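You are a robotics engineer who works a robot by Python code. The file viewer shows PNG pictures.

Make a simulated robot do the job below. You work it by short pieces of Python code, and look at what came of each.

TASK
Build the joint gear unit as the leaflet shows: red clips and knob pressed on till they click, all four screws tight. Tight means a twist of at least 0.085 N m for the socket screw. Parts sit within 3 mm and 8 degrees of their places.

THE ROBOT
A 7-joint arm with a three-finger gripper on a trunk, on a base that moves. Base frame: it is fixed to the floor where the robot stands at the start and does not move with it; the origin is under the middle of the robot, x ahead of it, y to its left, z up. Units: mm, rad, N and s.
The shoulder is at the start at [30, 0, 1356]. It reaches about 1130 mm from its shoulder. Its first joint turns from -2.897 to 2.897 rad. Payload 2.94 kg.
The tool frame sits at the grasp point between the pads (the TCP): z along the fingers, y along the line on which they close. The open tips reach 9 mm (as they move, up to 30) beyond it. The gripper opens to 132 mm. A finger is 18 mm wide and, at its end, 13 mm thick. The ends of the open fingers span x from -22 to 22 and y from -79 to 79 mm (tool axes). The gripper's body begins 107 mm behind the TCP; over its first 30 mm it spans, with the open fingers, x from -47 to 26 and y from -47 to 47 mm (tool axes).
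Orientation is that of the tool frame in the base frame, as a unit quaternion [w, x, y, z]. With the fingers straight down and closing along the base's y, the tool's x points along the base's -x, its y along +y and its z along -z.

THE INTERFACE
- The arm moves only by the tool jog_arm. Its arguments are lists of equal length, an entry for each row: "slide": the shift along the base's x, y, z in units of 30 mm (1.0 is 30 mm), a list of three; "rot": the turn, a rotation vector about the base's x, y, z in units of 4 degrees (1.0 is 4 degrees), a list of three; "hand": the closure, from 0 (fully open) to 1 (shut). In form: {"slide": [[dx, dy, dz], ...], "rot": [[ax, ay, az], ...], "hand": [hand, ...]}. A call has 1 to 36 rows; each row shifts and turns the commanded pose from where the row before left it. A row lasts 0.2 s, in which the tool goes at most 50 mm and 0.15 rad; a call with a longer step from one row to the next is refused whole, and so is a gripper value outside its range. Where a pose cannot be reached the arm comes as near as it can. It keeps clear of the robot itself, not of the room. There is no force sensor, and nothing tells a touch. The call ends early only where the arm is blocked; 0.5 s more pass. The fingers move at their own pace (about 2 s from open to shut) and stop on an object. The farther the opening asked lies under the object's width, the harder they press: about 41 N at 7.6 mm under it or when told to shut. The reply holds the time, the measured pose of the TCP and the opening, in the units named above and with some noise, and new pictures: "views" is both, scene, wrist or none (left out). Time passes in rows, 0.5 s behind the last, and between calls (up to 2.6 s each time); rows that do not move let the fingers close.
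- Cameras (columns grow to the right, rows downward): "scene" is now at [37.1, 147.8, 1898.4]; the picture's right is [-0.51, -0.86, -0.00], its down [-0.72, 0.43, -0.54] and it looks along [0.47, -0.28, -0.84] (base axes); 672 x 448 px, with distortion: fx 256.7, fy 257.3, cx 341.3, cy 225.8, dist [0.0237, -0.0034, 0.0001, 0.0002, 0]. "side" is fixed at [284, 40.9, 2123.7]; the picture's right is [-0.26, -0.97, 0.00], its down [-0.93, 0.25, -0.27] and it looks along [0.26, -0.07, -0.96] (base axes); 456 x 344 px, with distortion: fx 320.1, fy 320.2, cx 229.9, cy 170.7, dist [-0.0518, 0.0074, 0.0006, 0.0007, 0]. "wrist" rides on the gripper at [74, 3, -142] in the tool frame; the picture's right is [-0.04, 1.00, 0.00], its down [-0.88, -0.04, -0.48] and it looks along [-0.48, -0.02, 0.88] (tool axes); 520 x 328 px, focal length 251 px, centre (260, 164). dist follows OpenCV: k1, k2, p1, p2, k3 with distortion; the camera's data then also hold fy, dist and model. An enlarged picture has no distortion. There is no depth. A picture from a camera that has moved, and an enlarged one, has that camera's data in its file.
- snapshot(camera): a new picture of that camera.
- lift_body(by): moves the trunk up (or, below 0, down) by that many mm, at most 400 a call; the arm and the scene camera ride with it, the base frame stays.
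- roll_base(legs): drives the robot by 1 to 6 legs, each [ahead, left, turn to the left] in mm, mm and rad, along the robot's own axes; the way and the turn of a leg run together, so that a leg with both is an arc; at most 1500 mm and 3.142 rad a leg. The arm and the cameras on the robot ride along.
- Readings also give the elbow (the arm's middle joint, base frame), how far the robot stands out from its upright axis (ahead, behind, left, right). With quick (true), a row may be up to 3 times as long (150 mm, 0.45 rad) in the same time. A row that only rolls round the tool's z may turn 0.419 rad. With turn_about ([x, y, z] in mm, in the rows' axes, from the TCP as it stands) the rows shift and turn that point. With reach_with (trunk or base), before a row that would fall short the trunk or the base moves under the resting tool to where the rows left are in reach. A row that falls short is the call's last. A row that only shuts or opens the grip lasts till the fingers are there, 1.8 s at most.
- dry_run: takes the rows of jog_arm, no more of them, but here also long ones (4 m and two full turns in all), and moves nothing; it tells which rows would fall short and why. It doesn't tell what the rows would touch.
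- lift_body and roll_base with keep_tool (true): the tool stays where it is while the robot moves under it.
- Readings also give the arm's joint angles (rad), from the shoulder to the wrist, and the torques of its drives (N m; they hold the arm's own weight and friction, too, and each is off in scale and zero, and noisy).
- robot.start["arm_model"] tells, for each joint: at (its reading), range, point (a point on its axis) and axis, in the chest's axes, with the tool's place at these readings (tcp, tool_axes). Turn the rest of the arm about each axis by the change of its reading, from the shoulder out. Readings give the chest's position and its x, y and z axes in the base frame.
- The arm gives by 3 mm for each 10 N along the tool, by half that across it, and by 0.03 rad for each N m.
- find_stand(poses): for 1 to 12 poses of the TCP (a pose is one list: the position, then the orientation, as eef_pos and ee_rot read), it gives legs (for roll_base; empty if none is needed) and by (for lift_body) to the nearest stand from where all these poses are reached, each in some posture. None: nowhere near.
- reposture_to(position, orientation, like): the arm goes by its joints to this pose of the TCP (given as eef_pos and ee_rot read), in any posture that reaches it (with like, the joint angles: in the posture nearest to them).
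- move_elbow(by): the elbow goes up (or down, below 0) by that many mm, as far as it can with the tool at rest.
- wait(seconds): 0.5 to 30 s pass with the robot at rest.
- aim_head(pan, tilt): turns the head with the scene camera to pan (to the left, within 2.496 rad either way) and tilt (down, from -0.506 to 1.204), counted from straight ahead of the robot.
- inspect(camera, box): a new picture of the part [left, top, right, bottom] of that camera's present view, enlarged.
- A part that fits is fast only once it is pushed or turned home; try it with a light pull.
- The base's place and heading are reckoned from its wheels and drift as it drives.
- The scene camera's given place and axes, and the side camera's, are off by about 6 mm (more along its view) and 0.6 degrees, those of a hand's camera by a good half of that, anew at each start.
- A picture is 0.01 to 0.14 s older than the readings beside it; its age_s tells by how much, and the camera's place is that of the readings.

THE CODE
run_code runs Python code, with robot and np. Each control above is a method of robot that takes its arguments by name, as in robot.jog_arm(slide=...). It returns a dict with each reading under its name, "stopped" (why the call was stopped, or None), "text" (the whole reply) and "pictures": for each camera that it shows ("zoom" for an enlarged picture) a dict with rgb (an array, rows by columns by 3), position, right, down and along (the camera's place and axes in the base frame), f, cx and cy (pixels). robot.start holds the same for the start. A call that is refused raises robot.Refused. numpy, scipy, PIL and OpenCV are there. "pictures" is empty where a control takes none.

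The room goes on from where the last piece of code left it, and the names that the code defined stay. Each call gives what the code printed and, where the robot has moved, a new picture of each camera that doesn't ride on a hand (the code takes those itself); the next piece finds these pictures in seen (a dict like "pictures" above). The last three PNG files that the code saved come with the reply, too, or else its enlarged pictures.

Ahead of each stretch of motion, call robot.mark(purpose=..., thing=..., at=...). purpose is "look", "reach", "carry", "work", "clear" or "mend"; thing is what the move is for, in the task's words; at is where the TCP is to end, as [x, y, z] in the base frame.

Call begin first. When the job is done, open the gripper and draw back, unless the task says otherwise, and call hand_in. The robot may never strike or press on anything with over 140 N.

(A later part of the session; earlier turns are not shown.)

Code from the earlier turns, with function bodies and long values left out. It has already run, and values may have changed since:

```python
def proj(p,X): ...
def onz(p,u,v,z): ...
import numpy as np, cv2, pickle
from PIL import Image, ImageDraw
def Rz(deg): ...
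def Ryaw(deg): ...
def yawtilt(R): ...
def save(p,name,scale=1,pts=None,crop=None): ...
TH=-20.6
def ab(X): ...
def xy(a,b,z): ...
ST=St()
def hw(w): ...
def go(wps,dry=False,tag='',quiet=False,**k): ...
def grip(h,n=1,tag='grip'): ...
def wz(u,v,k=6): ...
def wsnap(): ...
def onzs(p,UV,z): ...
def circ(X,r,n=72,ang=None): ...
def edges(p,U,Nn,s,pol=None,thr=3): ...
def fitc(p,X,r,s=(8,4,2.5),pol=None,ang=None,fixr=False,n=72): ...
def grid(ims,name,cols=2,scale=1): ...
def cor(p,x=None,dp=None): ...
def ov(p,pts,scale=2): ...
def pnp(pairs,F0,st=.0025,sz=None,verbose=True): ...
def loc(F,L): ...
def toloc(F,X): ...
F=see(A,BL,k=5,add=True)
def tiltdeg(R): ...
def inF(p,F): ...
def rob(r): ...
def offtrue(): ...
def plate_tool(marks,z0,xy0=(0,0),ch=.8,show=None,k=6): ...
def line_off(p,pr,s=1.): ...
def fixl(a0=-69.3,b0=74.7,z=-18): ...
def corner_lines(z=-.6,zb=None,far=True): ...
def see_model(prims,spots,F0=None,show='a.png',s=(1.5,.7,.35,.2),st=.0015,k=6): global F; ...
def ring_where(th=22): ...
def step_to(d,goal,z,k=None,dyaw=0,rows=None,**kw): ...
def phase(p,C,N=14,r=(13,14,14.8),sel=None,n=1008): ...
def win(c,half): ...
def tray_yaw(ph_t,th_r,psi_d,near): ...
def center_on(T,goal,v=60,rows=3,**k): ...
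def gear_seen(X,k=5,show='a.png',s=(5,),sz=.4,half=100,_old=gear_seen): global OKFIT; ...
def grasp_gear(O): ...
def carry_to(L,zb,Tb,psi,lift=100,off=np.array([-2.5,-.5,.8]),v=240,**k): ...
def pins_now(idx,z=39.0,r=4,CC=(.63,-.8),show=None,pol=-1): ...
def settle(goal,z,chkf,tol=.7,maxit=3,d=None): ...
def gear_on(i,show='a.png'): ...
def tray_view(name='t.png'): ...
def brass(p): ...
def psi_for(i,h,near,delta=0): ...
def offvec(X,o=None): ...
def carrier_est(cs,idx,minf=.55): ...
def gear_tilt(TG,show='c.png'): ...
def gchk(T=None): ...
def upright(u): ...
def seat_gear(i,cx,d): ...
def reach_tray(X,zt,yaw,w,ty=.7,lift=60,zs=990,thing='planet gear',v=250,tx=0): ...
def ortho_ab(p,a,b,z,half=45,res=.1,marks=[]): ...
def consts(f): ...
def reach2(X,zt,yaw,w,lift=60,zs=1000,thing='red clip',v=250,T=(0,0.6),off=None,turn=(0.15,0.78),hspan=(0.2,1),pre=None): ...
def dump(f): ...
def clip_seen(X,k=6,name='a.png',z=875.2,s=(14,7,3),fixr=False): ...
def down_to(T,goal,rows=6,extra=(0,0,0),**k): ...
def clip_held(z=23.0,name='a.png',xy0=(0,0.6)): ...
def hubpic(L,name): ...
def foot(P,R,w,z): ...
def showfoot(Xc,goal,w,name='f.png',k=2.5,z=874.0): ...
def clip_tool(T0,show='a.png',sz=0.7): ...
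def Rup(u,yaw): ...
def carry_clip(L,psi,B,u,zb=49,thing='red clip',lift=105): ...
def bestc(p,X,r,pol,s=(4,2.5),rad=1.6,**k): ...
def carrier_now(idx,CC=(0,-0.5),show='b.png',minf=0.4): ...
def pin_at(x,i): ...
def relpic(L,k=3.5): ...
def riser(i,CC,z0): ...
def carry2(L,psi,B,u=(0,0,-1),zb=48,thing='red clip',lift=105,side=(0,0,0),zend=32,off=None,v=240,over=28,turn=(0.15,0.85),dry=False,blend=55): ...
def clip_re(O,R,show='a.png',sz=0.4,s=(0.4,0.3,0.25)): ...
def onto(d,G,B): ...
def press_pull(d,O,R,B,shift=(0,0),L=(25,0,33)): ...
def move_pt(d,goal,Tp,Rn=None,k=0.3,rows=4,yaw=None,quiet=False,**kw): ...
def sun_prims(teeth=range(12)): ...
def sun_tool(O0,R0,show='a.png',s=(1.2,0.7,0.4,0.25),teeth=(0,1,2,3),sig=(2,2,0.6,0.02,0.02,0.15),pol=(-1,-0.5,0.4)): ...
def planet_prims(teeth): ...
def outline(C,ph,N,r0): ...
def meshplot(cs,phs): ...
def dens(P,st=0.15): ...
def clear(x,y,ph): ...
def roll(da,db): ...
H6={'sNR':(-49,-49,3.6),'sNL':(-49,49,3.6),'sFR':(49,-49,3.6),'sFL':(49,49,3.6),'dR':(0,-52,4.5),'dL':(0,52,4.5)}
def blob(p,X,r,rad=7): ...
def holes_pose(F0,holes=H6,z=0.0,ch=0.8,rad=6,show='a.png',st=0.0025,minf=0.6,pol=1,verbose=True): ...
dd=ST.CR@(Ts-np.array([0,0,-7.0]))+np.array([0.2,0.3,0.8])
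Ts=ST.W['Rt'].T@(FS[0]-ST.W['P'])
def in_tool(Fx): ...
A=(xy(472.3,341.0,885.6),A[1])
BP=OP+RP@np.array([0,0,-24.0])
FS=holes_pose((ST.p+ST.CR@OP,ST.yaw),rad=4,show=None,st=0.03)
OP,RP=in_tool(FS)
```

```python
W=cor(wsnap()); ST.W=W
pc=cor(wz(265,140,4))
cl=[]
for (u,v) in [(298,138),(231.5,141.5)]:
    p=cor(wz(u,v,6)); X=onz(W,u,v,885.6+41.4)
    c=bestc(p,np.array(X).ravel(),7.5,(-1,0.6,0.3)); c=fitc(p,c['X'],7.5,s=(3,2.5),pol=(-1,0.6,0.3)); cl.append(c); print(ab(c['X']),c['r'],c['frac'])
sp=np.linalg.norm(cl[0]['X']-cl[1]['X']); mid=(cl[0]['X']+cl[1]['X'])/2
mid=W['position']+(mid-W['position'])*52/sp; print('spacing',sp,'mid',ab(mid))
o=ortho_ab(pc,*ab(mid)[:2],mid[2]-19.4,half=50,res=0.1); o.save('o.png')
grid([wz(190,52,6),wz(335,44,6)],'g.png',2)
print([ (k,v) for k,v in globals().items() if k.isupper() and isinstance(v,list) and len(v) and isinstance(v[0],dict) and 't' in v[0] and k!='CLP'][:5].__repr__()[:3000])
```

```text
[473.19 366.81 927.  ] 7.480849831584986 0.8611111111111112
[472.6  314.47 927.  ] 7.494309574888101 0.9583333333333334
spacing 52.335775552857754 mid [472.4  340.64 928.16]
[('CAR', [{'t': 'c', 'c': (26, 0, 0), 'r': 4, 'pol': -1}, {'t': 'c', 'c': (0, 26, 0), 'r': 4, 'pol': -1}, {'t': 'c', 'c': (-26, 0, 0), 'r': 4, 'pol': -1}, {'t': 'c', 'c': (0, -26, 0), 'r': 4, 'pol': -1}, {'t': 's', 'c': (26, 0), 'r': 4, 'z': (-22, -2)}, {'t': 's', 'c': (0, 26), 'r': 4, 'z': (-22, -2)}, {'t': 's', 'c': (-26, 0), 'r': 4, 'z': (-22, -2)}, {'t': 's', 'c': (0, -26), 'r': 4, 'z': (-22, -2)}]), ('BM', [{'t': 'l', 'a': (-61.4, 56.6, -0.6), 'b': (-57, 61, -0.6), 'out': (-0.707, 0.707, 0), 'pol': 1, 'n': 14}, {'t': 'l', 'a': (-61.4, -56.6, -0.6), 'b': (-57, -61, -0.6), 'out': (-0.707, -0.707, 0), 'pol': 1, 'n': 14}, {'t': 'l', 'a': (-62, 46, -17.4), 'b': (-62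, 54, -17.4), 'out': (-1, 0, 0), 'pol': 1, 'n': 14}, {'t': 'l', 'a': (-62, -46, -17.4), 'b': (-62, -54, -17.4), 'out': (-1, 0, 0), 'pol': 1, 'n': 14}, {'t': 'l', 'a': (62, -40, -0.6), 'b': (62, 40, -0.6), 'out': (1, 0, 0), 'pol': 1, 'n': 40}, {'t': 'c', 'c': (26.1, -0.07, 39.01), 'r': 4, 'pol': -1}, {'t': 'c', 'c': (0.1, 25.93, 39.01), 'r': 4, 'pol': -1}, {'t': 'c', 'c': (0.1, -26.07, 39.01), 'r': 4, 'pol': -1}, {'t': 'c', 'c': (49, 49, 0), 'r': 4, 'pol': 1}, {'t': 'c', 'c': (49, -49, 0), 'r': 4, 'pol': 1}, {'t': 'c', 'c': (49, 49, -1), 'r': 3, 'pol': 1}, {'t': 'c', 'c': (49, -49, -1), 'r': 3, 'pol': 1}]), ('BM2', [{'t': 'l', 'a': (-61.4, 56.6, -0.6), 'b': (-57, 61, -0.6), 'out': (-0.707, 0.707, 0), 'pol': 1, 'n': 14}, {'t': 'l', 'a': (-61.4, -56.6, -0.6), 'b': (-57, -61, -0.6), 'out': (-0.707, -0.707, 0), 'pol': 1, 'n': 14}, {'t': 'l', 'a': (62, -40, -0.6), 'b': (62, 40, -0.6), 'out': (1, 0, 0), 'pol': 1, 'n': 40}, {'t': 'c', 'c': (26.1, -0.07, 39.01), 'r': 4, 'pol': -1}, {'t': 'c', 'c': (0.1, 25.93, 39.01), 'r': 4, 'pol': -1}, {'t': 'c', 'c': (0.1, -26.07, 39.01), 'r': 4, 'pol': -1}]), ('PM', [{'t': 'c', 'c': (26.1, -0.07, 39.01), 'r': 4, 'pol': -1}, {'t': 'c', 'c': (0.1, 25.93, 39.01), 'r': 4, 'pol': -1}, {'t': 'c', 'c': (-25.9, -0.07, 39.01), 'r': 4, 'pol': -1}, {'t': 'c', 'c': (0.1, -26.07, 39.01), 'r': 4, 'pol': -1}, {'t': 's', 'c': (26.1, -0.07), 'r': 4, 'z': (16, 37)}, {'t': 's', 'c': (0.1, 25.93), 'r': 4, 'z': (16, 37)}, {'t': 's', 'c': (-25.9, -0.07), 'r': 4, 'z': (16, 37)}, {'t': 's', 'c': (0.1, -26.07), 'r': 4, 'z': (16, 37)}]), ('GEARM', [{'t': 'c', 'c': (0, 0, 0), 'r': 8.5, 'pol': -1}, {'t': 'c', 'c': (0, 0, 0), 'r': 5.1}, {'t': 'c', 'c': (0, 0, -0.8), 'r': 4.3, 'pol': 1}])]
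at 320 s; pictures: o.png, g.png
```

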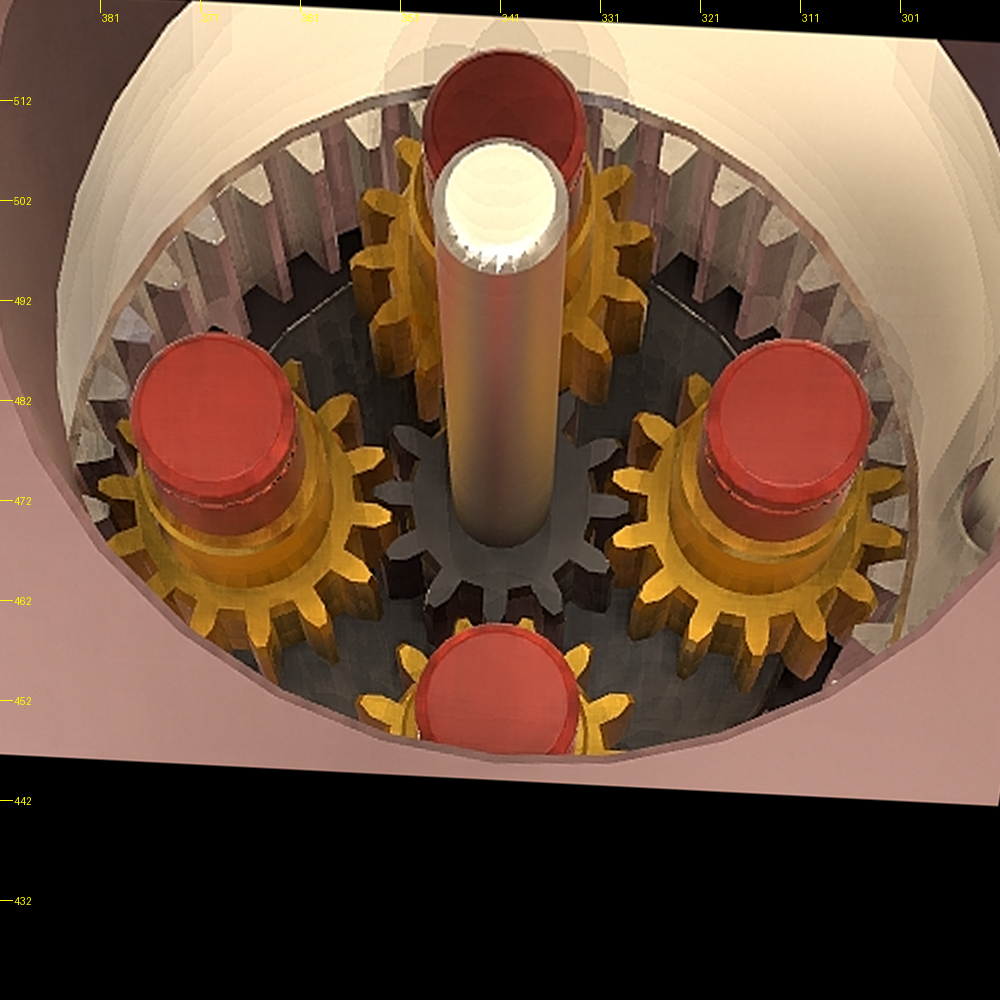

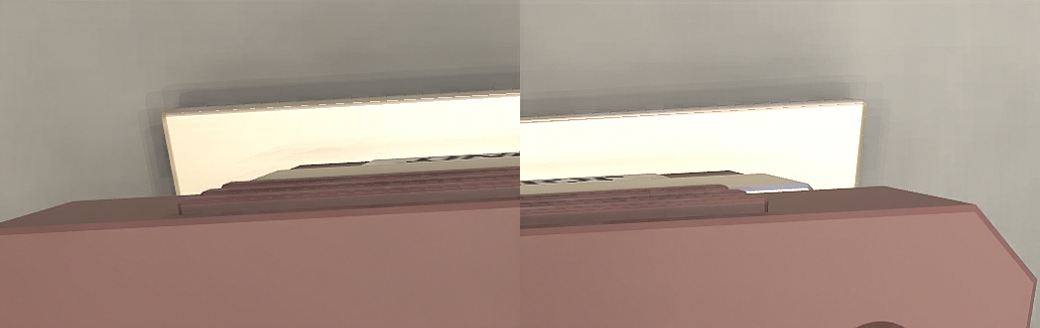

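```python
def line_fit(p,X0,X1,z,pol,s=8,n=30):
    P=np.array([X0+(X1-X0)*t for t in np.linspace(0,1,n)]); U=proj(p,P); t=U[-1]-U[0]; t/=np.linalg.norm(t)
    Nn=np.tile([t[1],-t[0]],(n,1)); E,ok=edges(p,U,Nn,s,pol,3); G=onzs(p,E[ok],z); return G,E[ok]
pL=cor(wz(335,44,6)); pR=cor(wz(190,52,6))
zf=868.0
cR=np.array(onz(pR,165,113,zf)).ravel(); cL=np.array(onz(pL,343,101,zf)).ravel(); print(ab(cR),ab(cL))
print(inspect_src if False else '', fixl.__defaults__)
# ring frame from the root circle
pc2=cor(wz(265,150,5))
cr=fitc(pc2,xy(471.9,341.1,908.4),42.3,s=(8,4,2.5),pol=1,ang=TH+np.r_[np.linspace(-105,-15,40),np.linspace(15,75,30)],n=70)
print('ring root',ab(cr['X']),cr['r'],cr['frac'])
save(pc2,'a.png',2,pts=[(cr['E'],'lime')])
e=cL-cR; print('edge yaw',np.degrees(np.arctan2(e[1],e[0]))-90,'width',np.linalg.norm(e))
```

```text
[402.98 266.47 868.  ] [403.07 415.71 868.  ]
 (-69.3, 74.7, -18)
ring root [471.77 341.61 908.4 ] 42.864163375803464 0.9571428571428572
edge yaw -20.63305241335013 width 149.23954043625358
at 320 s; pictures: a.png
```

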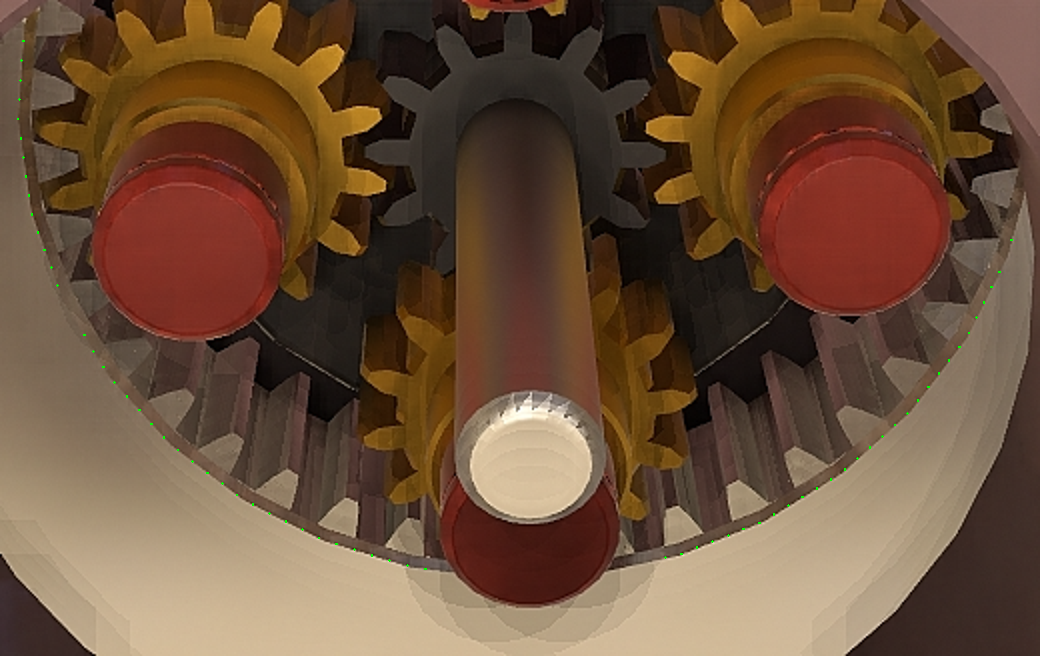

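```python
A=(xy(472.3,341.1,886.0),-20.63)
def fixF(show=None):
    return see_model(fixl(),[(-69,-62,-18),(-69,62,-18)],A,show=show,st=0.0015)
fixF('a.png')
OR,RR=OP,RP
c,an=ring_where(24)
OFFM=offtrue()*np.array([1,1,0.7]); print(OFFM)
BP=OP+RP@np.array([0,0,-24.0])
ny=ST.yaw-an
move_pt(c,(0,0,54.5),BP,Rn=Ryaw(ny),yaw=ny,k=0.0,rows=5)
fixF(); c,an=ring_where(24)
```

```text
frame [472.45 340.92 886.75] -20.42 tilt [ 0.01 -0.  ] 0.98 0.046 62
holes [-2.44 48.07 61.61] [ -2.99 -55.93  61.83] centre [-2.72 -3.93 61.72] turn -0.30 tilt [0.09 0.12] off [-6.53  0.38  2.63]
[-6.53  0.38  1.84]
 t=321.1 p=[565.8 152.8 958.7] err=[-3.64 -1.98  3.59] yaw=-20.73 (cmd -20.46) tilt=[0.02 0.11] w=123.6 tq=[-0.85, -30.4, -24.4, -8.09, 0.2, -0.11, -0.33] q=[-0.452, 0.206, 0.737, 1.702, -0.003, 0.494, 0.808] trunk=-320.0
frame [473.44 340.06 887.72] -20.62 tilt [ 0.01 -0.  ] 1.0 0.039 55
holes [ 1.59 54.   54.01] [  1.46 -50.    54.17] centre [ 1.52  2.   54.09] turn -0.07 tilt [0.1  0.09] off [-4.04  0.7   2.22]
at 321 s; pictures: scene, side, a.png
```

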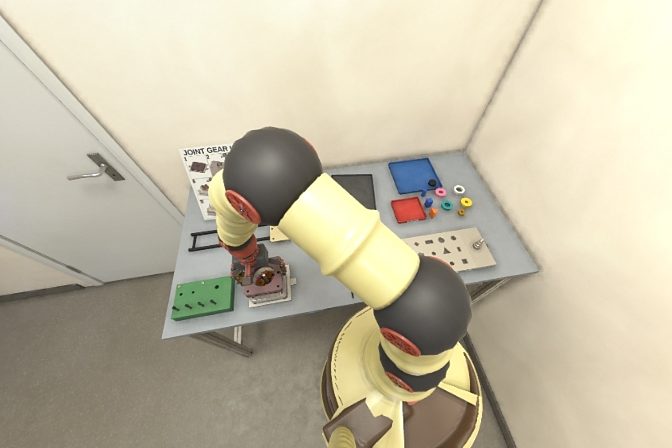

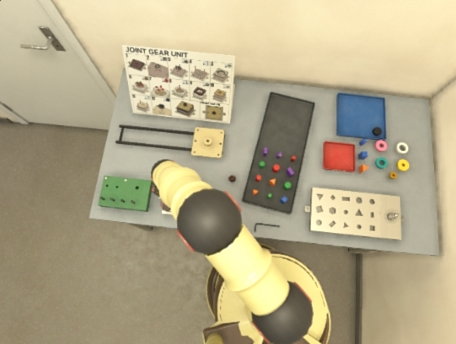

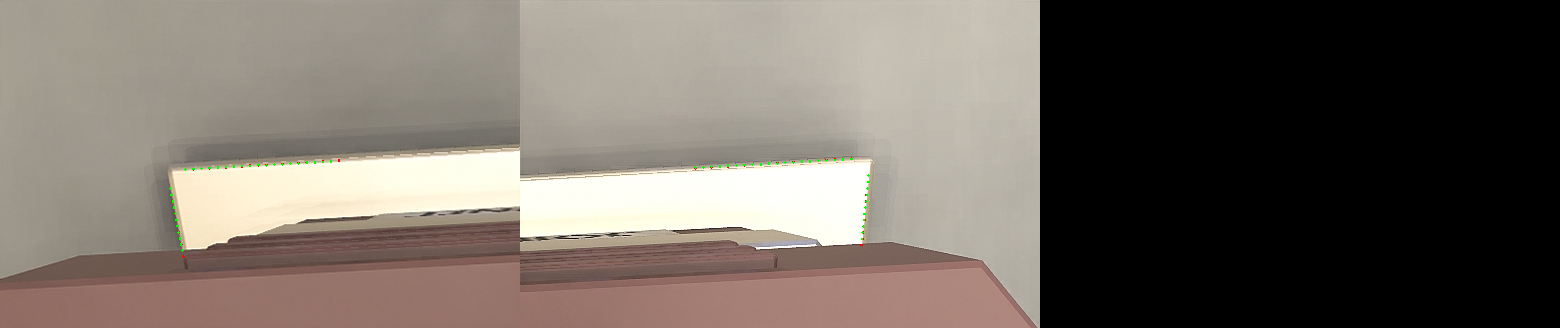

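```python
UM=[dict(t='c',c=(0.55,25.6,41.5),r=7.5,pol=(-1,0.6,0.3)),dict(t='c',c=(-0.05,-26.5,41.5),r=7.5,pol=(-1,0.6,0.3)),
    dict(t='c',c=(-0.5,0.5,22),r=42.85,pol=1,ang=np.r_[np.linspace(-95,-15,30),np.linspace(15,75,25)])]
def unitF(show=None,F0=None):
    return see_model(UM+fixl(),[(-69,-62,-18),(-69,62,-18),(5,-22,35),(5,22,35)],F0 or A,show=show,st=0.0015,s=(2.0,1.0,0.4,0.25))
unitF('a.png'); c,an=ring_where(24)
OFFM=np.array([-4.9,0.5,2.0])
move_pt(c,(0,0,53.0),BP,k=0.7,rows=3)
unitF(); c,an=ring_where(24)
```

```text
frame [473.66 340.44 887.01] -20.43 tilt [-0.12 -0.13] 0.89 0.055 208
holes [ 1.63 53.77 54.56] [  1.15 -50.22  55.02] centre [ 1.39  1.77 54.79] turn -0.26 tilt [0.19 0.25] off [-4.25  0.65  2.92]
 t=322.0 p=[564.1 151.1 958.3] err=[-3.79 -2.8   4.33] yaw=-20.73 (cmd -20.46) tilt=[0.02 0.11] w=123.6 tq=[-1.3, -29.13, -25.33, -8.89, -0.05, 0.08, -0.29] q=[-0.45, 0.202, 0.738, 1.707, -0.003, 0.489, 0.806] trunk=-320.0
frame [473.62 341.46 886.39] -20.50 tilt [-0.04 -0.11] 0.93 0.055 203
holes [ 0.19 51.57 53.87] [ -0.26 -52.43  54.26] centre [-0.04 -0.43 54.06] turn -0.25 tilt [0.17 0.21] off [-5.05  0.26  3.34]
at 322 s; pictures: scene, side, a.png
```

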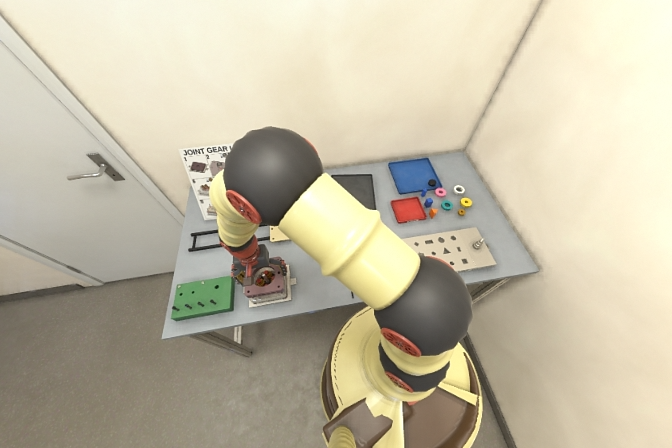

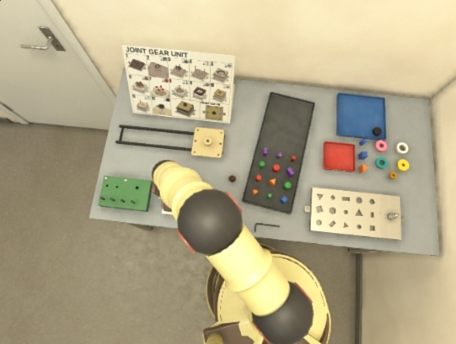

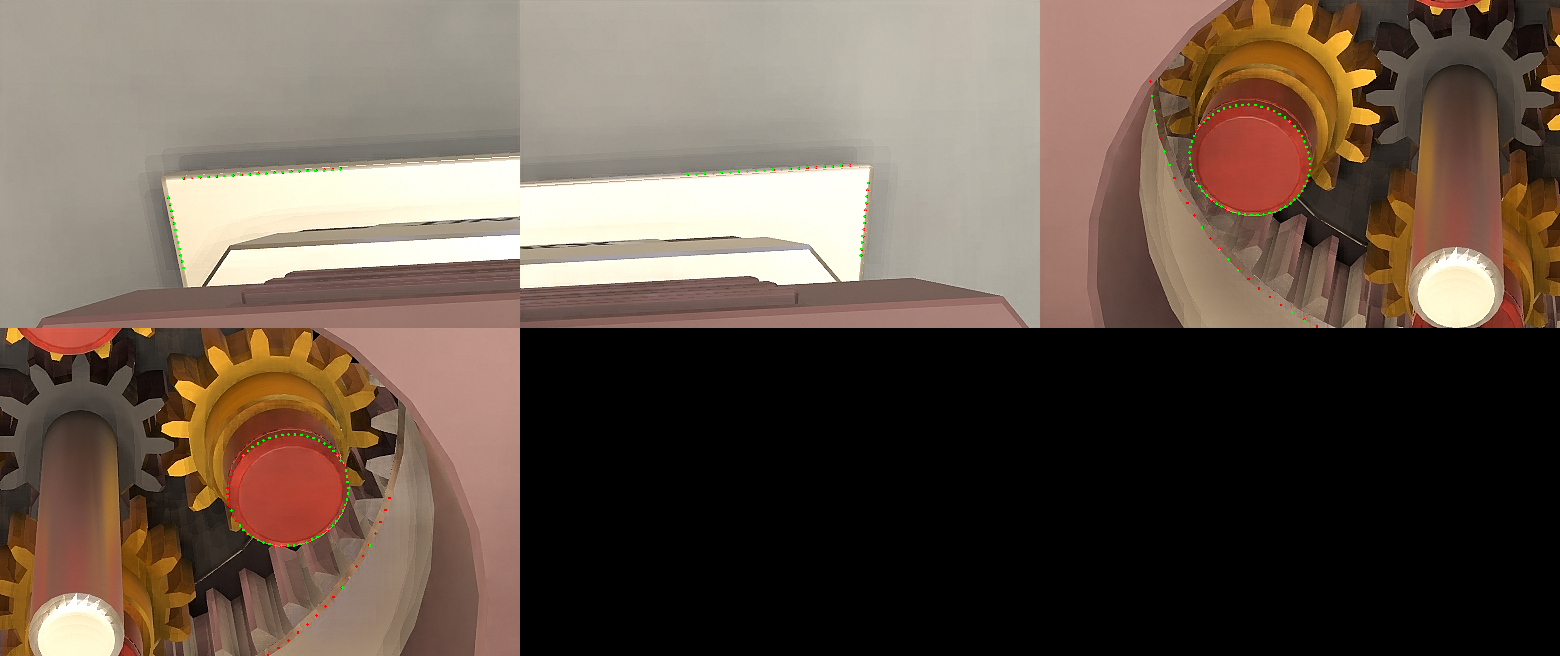

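```python
move_pt(c,(0,0,44.0),BP,k=0.2,rows=4)
unitF(); c,an=ring_where(24)
if c[2]<46.5:
    move_pt(c,(0,0,21.0),BP,k=0.0,rows=6)
    unitF('a.png'); c,an=ring_where(24)
    FS=holes_pose((ST.p+ST.CR@OP,ST.yaw),rad=4,show=None,st=0.03); O_,R_=in_tool(FS)
save(ST.W,'w.png',2)
```

```text
t=323.0 p=[563.1 152.7 949. ] err=[-4.97 -1.54  4.83] yaw=-20.73 (cmd -20.46) tilt=[0.02 0.11] w=123.6 tq=[-0.75, -29.9, -25.18, -7.6, 0.16, 0.08, -0.37] q=[-0.452, 0.218, 0.747, 1.7, -0.003, 0.473, 0.808] trunk=-320.0
frame [473.66 341.74 886.84] -20.42 tilt [0.28 0.21] 0.94 0.048 143
holes [-0.61 52.04 45.08] [ -1.06 -51.96  44.79] centre [-0.83  0.04 44.94] turn -0.25 tilt [-0.04 -0.16] off [-5.7   0.9   4.01]
 t=324.4 p=[565.2 151.7 924.4] err=[-3.63 -2.2   4.16] yaw=-20.73 (cmd -20.46) tilt=[0.02 0.11] w=123.6 tq=[0.28, -28.9, -23.22, -7.16, -0.46, -0.32, -0.15] q=[-0.449, 0.26, 0.766, 1.677, -0.002, 0.435, 0.805] trunk=-320.0
frame [473.36 341.9  886.6 ] -20.39 tilt [-0.12 -0.05] 1.0 0.046 185
holes [ 1.17 51.66 21.2 ] [  0.6  -52.34  21.52] centre [ 0.88 -0.34 21.36] turn -0.31 tilt [0.25 0.18] off [-5.19  0.04  4.37]
   dR dropped (np.float64(4.59), np.float64(0.4))
   dL dropped (np.float64(4.59), np.float64(0.24))
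frame [474.28 341.58 931.97] yaw -20.71 tilt mrad [-0.56  3.38] res px 0.085
in tool [ 1.37  0.28 -6.76] tilt [-0.12  0.03] turn 0.06
at 325 s; pictures: scene, side, a.png, w.png
```

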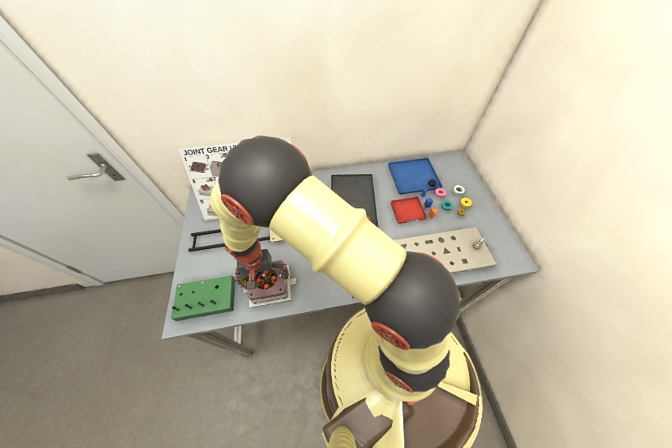

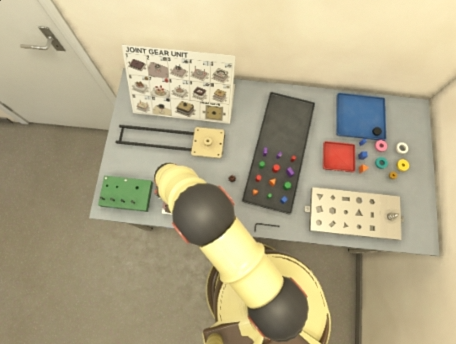

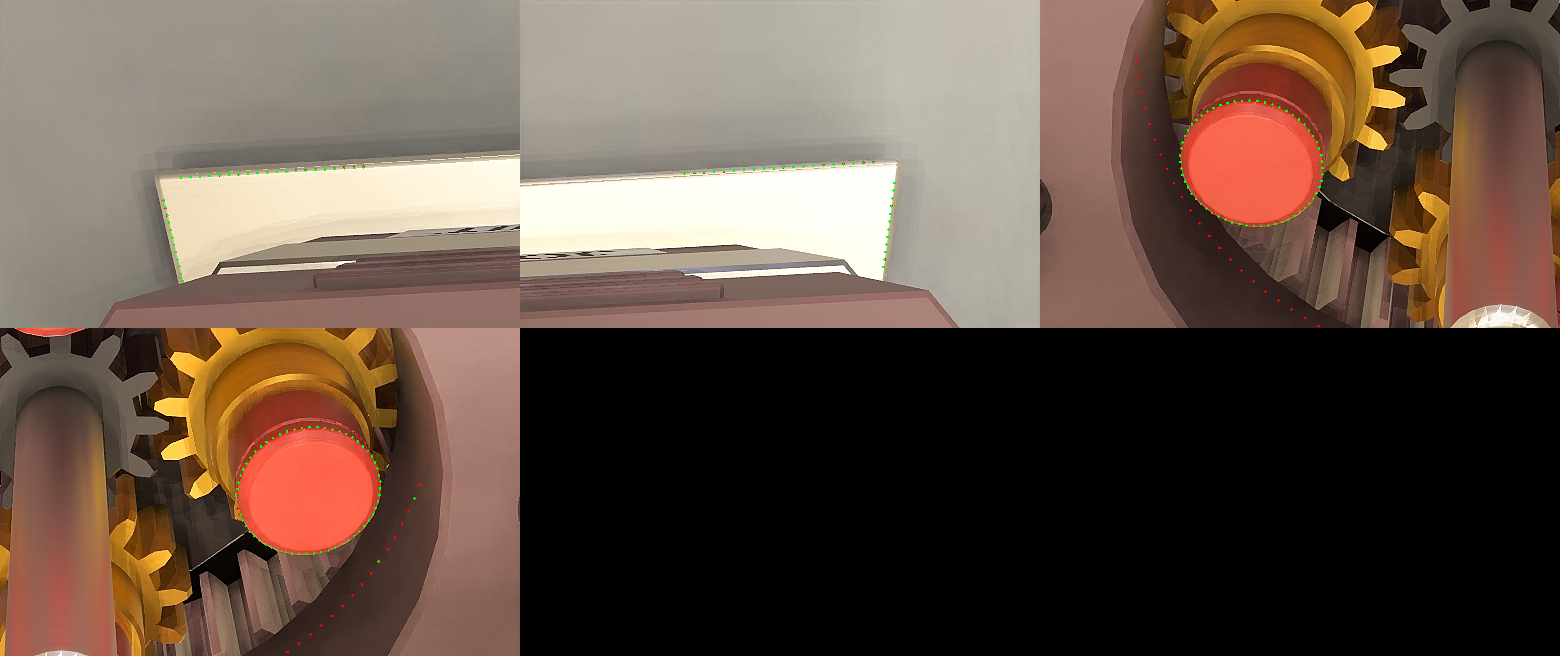

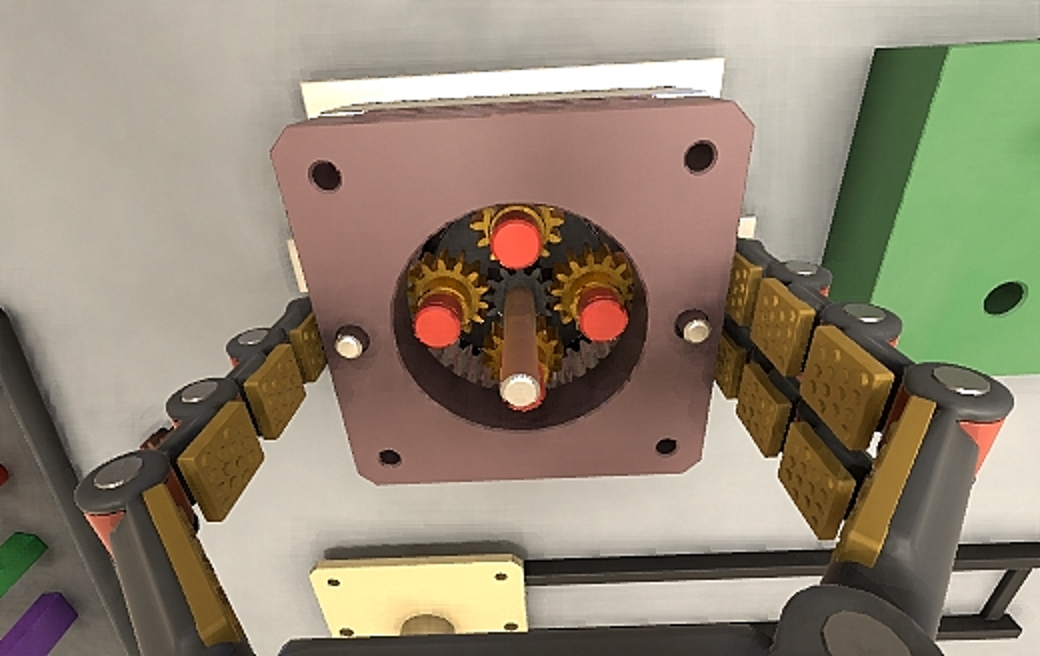

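```python
go([ST.C+Rz(A[1])@np.array([-1.1,0.4,0.4])],minrows=2,R=ST.CR)
unitF(); c,an=ring_where(24)
def dowels_now(show='b.png',z=51.0):
    ims=[];out=[]
    for s_ in (1,-1):
        X=np.array([0,52*s_,z]); p=inF(wz(*proj(inF(ST.W,F),X)[0],6),F)
        c=bestc(p,X,4,-1); c2=fitc(p,c['X'],4,s=(3,2.5),pol=-1); print(' dowel',c['X'].round(2),round(c['frac'],2),round(c2['r'],2)); ims.append(ov(p,[(c['E'],'lime')],1)); out.append(c['X'])
    if show: grid(ims,show,2)
    return out
DW=dowels_now()
```

```text
t=325.0 p=[564.9 151.4 924.5] err=[-3.04 -3.26  3.86] yaw=-20.73 (cmd -20.46) tilt=[0.02 0.11] w=123.6 tq=[-1.01, -28.3, -22.49, -6.96, -0.27, -0.2, -0.16] q=[-0.449, 0.258, 0.766, 1.679, -0.002, 0.433, 0.806] trunk=-320.0
frame [473.38 341.85 886.64] -20.40 tilt [-0.1  -0.05] 1.0 0.046 183
holes [ 0.93 51.37 21.22] [  0.39 -52.63  21.53] centre [ 0.66 -0.63 21.37] turn -0.30 tilt [0.23 0.17] off [-5.07 -1.06  3.98]
 dowel [ 0.26 51.44 51.  ] 0.94 3.96
 dowel [  0.07 -52.11  51.  ] 0.85 3.96
at 325 s; pictures: scene, side, b.png
```

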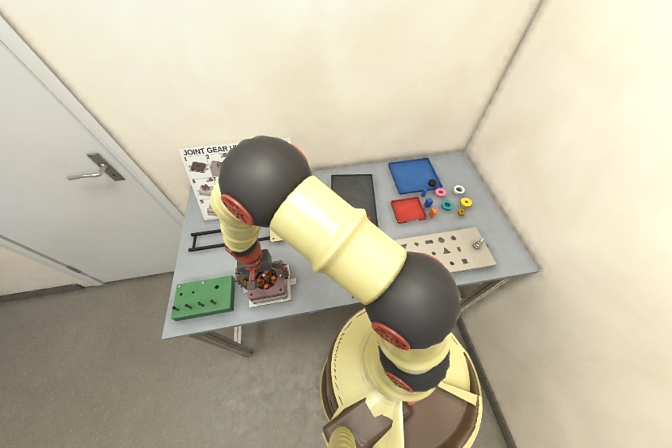

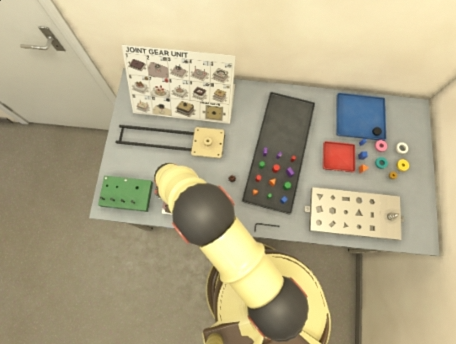

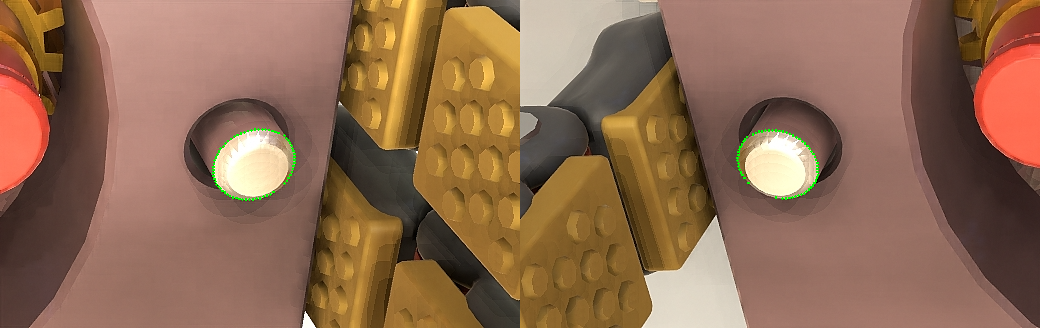

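```python
robot.mark(purpose='clear',thing='spacer',at=(ST.p+np.array([0,0,70])).round(1).tolist())
grip(0.0)
FS=holes_pose((ST.p+ST.CR@OP,ST.yaw),holes={k:v for k,v in H6.items() if k[0]=='s'},rad=4,show=None); unitF(); print('spacer top in base frame',toloc(F,FS[0]),FS[1]-F[1])
OFFT=np.array([-1.7,-1.5,3.3])
ok=reach_tray(xy(713.6,270.8,0),936,TH,50,tx=0,ty=0.3,lift=78,zs=995,thing='cover')
FC=holes_pose((xy(713.6,270.8,879.7),TH),show='b.png',rad=4)
Tc=ST.W['Rt'].T@(FC[0]-ST.W['P']); print('in tool',Tc)
save(ST.W,'w.png',2)
```

```text
grip t=325.8 p=[564.5 152.7 924.7] err=[-3.44 -1.96  4.06] yaw=-20.85 (cmd -20.46) tilt=[-0.23  0.04] w=131.8 tq=[-0.06, -27.39, -21.54, -5.91, 0.0, -0.1, -0.3] q=[-0.452, 0.262, 0.766, 1.676, -0.003, 0.435, 0.81] trunk=-320.0
frame [473.99 340.7  932.6 ] yaw -20.76 tilt mrad [-3.    1.55] res px 0.06
frame [473.59 341.23 887.26] -20.49 tilt [-0.19  0.06] 0.99 0.043 182
spacer top in base frame [ 0.56 -0.52 45.34] -0.2704053488686675
 t=329.3 p=[761.5   1.9 935.9] err=[-3.35 -1.73  3.2 ] yaw=-20.85 (cmd -20.60) tilt=[-0.02 -0.11] w=50.6 tq=[-0.98, -35.11, -24.88, -9.07, 0.1, -0.03, -0.35] q=[-0.098, 0.557, 0.588, 1.304, 0.003, 0.684, 0.447] trunk=-320.0
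   sFR dropped (np.float64(3.56), np.float64(0.22))
   sFL dropped (np.float64(3.46), np.float64(0.36))
   dL dropped (np.float64(4.21), np.float64(0.12))
frame [713.5  270.69 880.37] yaw -20.76 tilt mrad [-0.77 -0.58] res px 0.0525
in tool [-0.87  1.21 56.11]
at 329 s; pictures: scene, side, b.png, w.png
```

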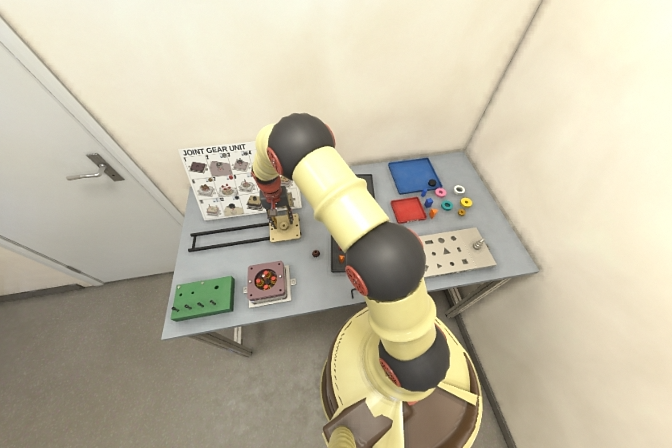

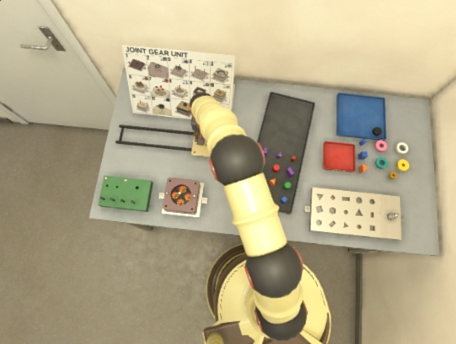

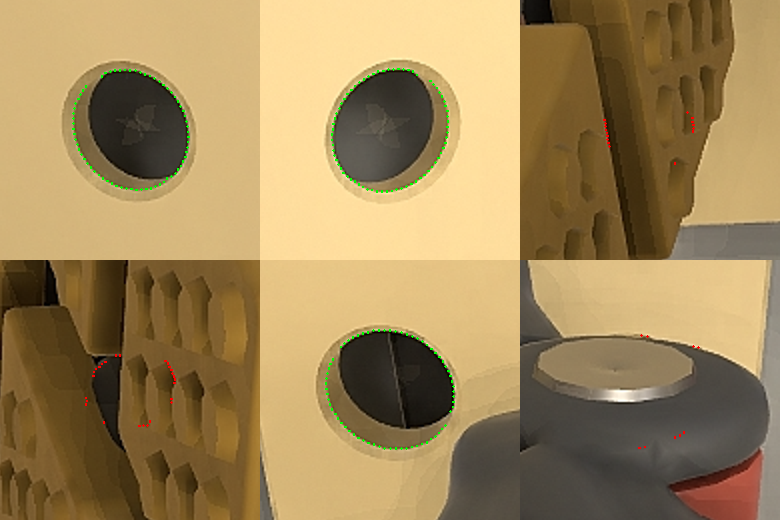

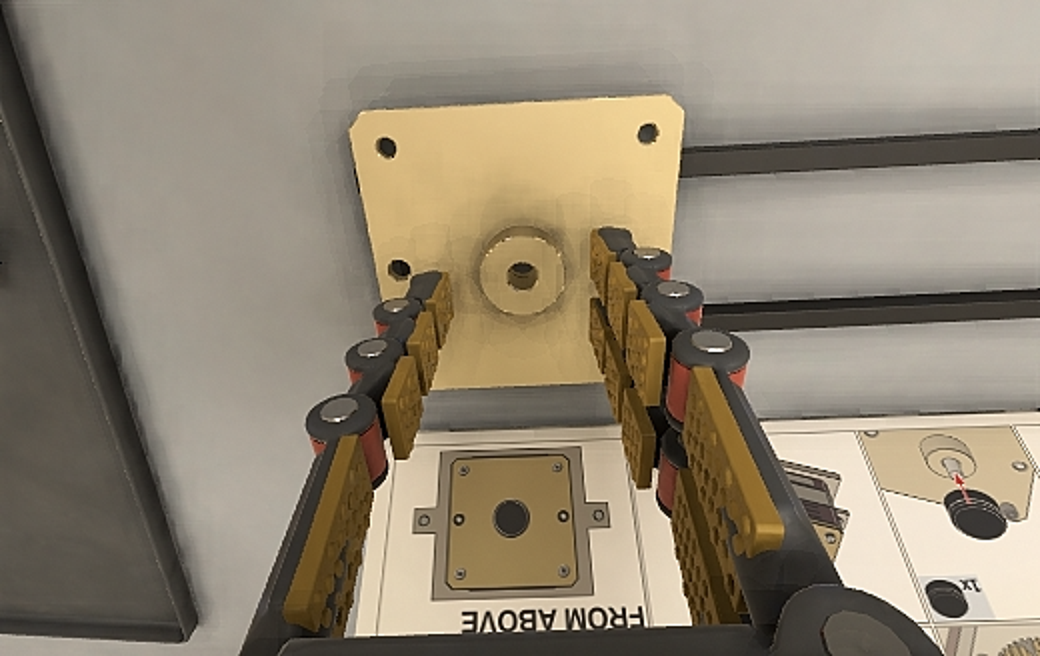

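```python
pb=inF(wz(*proj(inF(ST.W,FC),np.array([0,0,12.]))[0],5),FC)
for zz in (12,13,14):
    cb=fitc(pb,np.array([0,0,zz-0.8]),5.6,s=(8,4,2.5),pol=1); print(zz,cb['X'].round(2),round(cb['r'],2),round(cb['frac'],2))
save(pb,'a.png',2,pts=[(cb['E'],'lime'),(proj(pb,circ(np.array([0,0,0.]),16,60)),'red'),(proj(pb,circ(np.array([0,0,13.2]),16,60)),'blue')])
robot.mark(purpose='reach',thing='cover',at=(FC[0]+np.array([0,0,31.3])).round(1).tolist())
down_to(Tc,(0,0.35,31.3),rows=6)
H3={k:H6[k] for k in ('sNR','sNL','dR','dL')}
FC=holes_pose(FC,holes=H3,show=None,rad=3)
Tc=ST.W['Rt'].T@(FC[0]-ST.W['P']); print('in tool',Tc)
```

```text
12 [ 0.72  0.03 11.2 ] 5.84 0.86
13 [ 0.3   0.04 12.2 ] 5.81 0.86
14 [-0.11  0.05 13.2 ] 5.78 0.86
 t=330.7 p=[763.4   1.4 911.1] err=[-2.56 -2.73  3.21] yaw=-20.85 (cmd -20.60) tilt=[-0.02 -0.11] w=50.6 tq=[-0.68, -36.19, -24.5, -8.81, 0.02, -0.12, -0.26] q=[-0.098, 0.599, 0.599, 1.283, 0.005, 0.654, 0.447] trunk=-320.0
   dL dropped (np.float64(4.45), np.float64(0.31))
frame [713.64 270.86 879.94] yaw -20.74 tilt mrad [-0.49 -0.42] res px 0.0775
in tool [ 0.31  0.79 30.96]
at 331 s; pictures: scene, side, a.png
```

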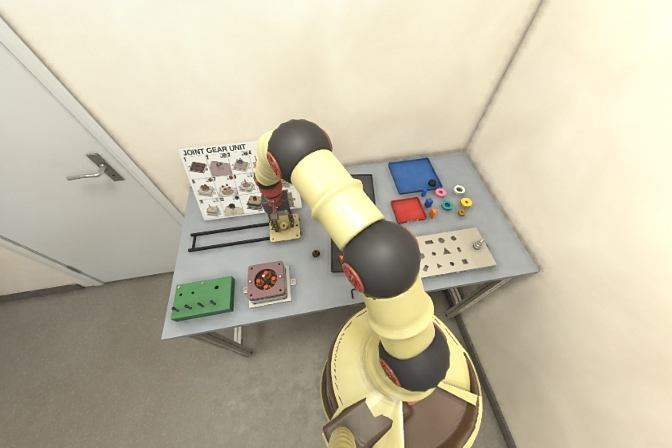

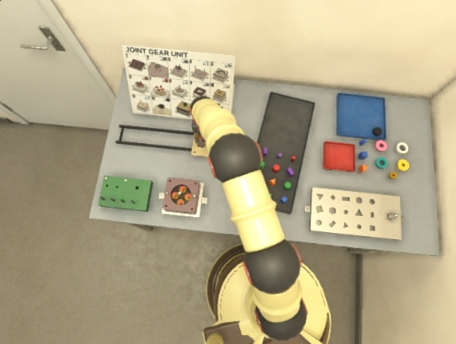

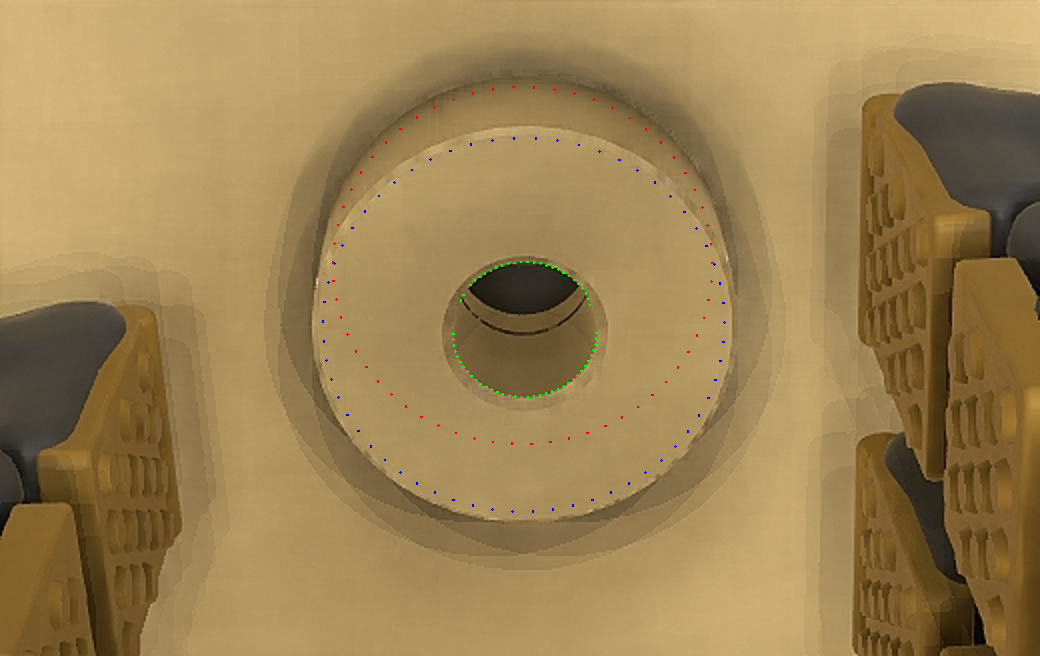

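```python
grip(hw(25))
FC=holes_pose(FC,holes=H3,show=None,rad=3,st=0.02); OP,RP=in_tool(FC)
BP=OP+RP@np.array([0,0,-6.0]); turn=FC[1]-yawtilt(ST.W['Rt'])[0]
if abs(ST.r['grip_width']-32.5)<2 and abs(turn)<3:
    OFFM=np.array([-4.9,0.3,1.8])
    carry2((0.4,-0.3),-turn+0.2,BP,(0,0,-1),zb=88,thing='cover',zend=46,over=22,lift=115,v=200,blend=36)
    W=cor(wsnap()); FC=holes_pose((W['P']+W['Rt']@OP,ST.yaw+turn),holes=H3,rad=3,show='b.png',st=0.02); OP,RP=in_tool(FC)
    OR,RR=OP,RP
    fixF('a.png'); c,an=ring_where(6)
    save(ST.W,'w.png',2)
```

```text
grip t=332.1 p=[763.3   1.9 911.5] err=[-2.66 -2.23  3.61] yaw=-20.73 (cmd -20.60) tilt=[-0.11  0.02] w=32.8 tq=[-1.17, -36.87, -24.6, -8.88, 0.37, -0.17, -0.33] q=[-0.099, 0.6, 0.597, 1.281, 0.002, 0.66, 0.449] trunk=-320.0
frame [713.78 270.93 880.  ] yaw -20.74 tilt mrad [-4.32  1.74] res px 0.0375
in tool [-0.2   0.77 31.41] tilt [0.06 0.13] turn -0.05
 t=335.4 p=[ 562.1  151.9 1010.7] err=[-4.39 -1.97  3.09] yaw=-20.73 (cmd -20.38) tilt=[-0.11  0.02] w=32.8 tq=[-0.82, -26.69, -22.94, -8.72, 0.04, -0.01, -0.31] q=[-0.452, 0.117, 0.691, 1.744, 0.002, 0.586, 0.801] trunk=-320.0
   dL dropped (np.float64(4.49), np.float64(0.57))
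frame [472.55 340.53 978.94] yaw -20.70 tilt mrad [ 0.02 -2.76] res px 0.05
in tool [-0.2   0.73 31.28] tilt [ 0.2  -0.17] turn -0.02
frame [473.42 341.03 886.35] -20.42 tilt [0. 0.] 0.9 0.04 62
holes [-0.6  51.51 86.64] [ -1.11 -52.49  86.54] centre [-0.85 -0.49 86.59] turn -0.28 tilt [-0.15 -0.06] off [-5.85  1.08  2.26]
at 335 s; pictures: scene, side, b.png, a.png, w.png
```

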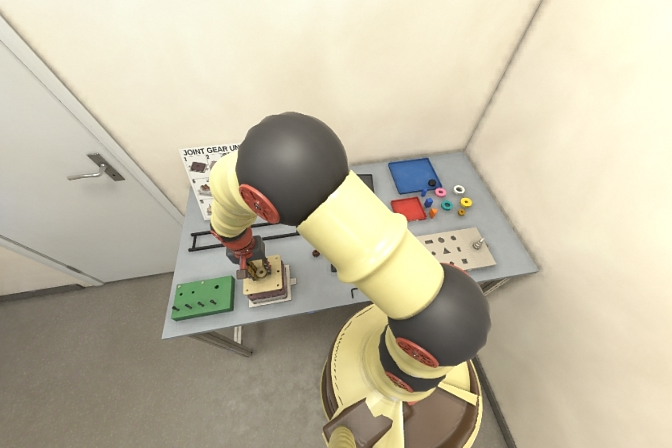

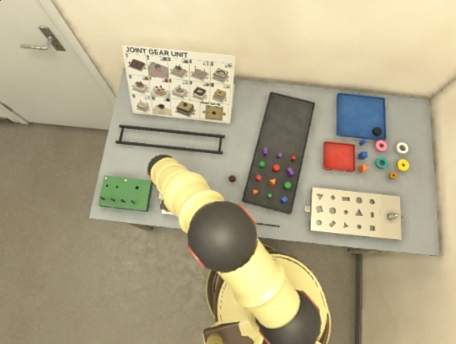

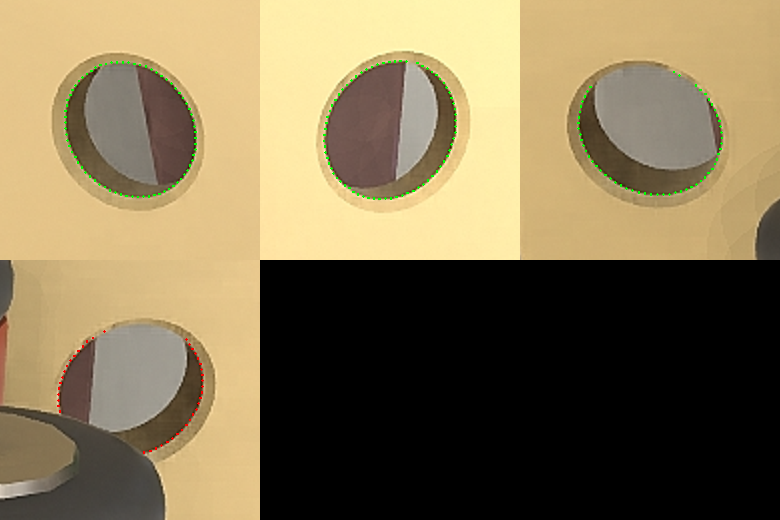

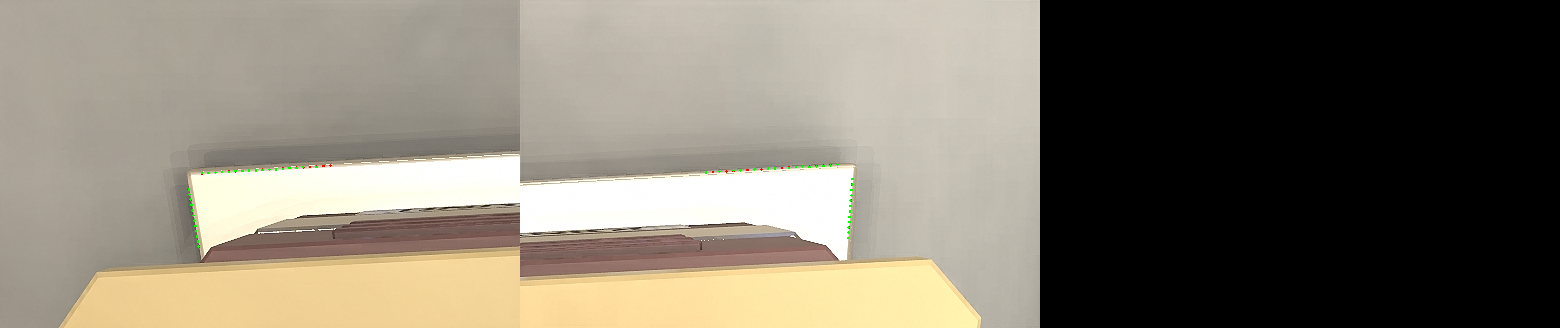

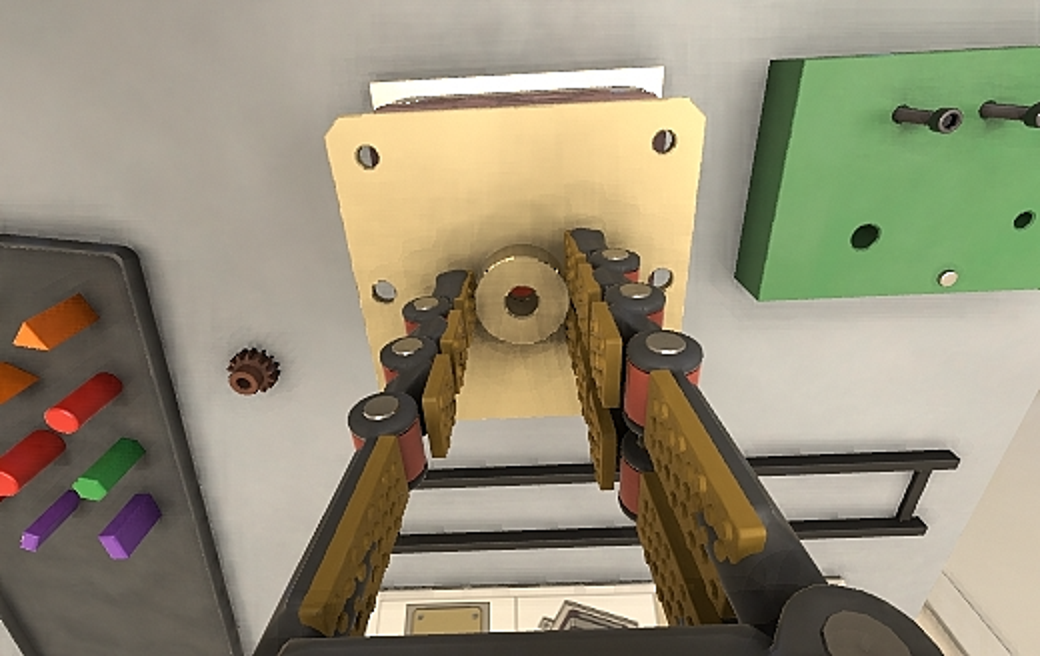

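```python
BP=OP+RP@np.array([0,0,-6.0])
move_pt(c,(0.4,-0.3,79.5),BP,k=0.6,rows=4)
fixF(); c,an=ring_where(6)
def bore(name='a.png'):
    p=inF(wz(*proj(inF(ST.W,F),np.r_[c[:2],c[2]+12])[0],6),F)
    im=ov(p,[(proj(p,circ(np.array([0.5,-0.45,76.7]),5,40)),'lime')],1).crop((160,80,360,250)).resize((1000,850),Image.BICUBIC); im.save(name)
bore()
```

```text
t=336.4 p=[ 564.   152.8 1003.6] err=[-3.01 -0.99  2.8 ] yaw=-20.73 (cmd -20.38) tilt=[-0.11  0.02] w=32.8 tq=[-1.2, -26.06, -22.75, -8.99, 0.13, 0.2, -0.34] q=[-0.45, 0.133, 0.696, 1.735, 0.002, 0.576, 0.801] trunk=-320.0
frame [473.43 340.83 886.66] -20.63 tilt [-0.01  0.  ] 0.92 0.036 52
holes [ 1.13 53.03 80.14] [  0.98 -50.97  80.01] centre [ 1.05  1.03 80.08] turn -0.09 tilt [-0.14 -0.07] off [-3.88  1.06  2.56]
at 336 s; pictures: scene, side, a.png
```

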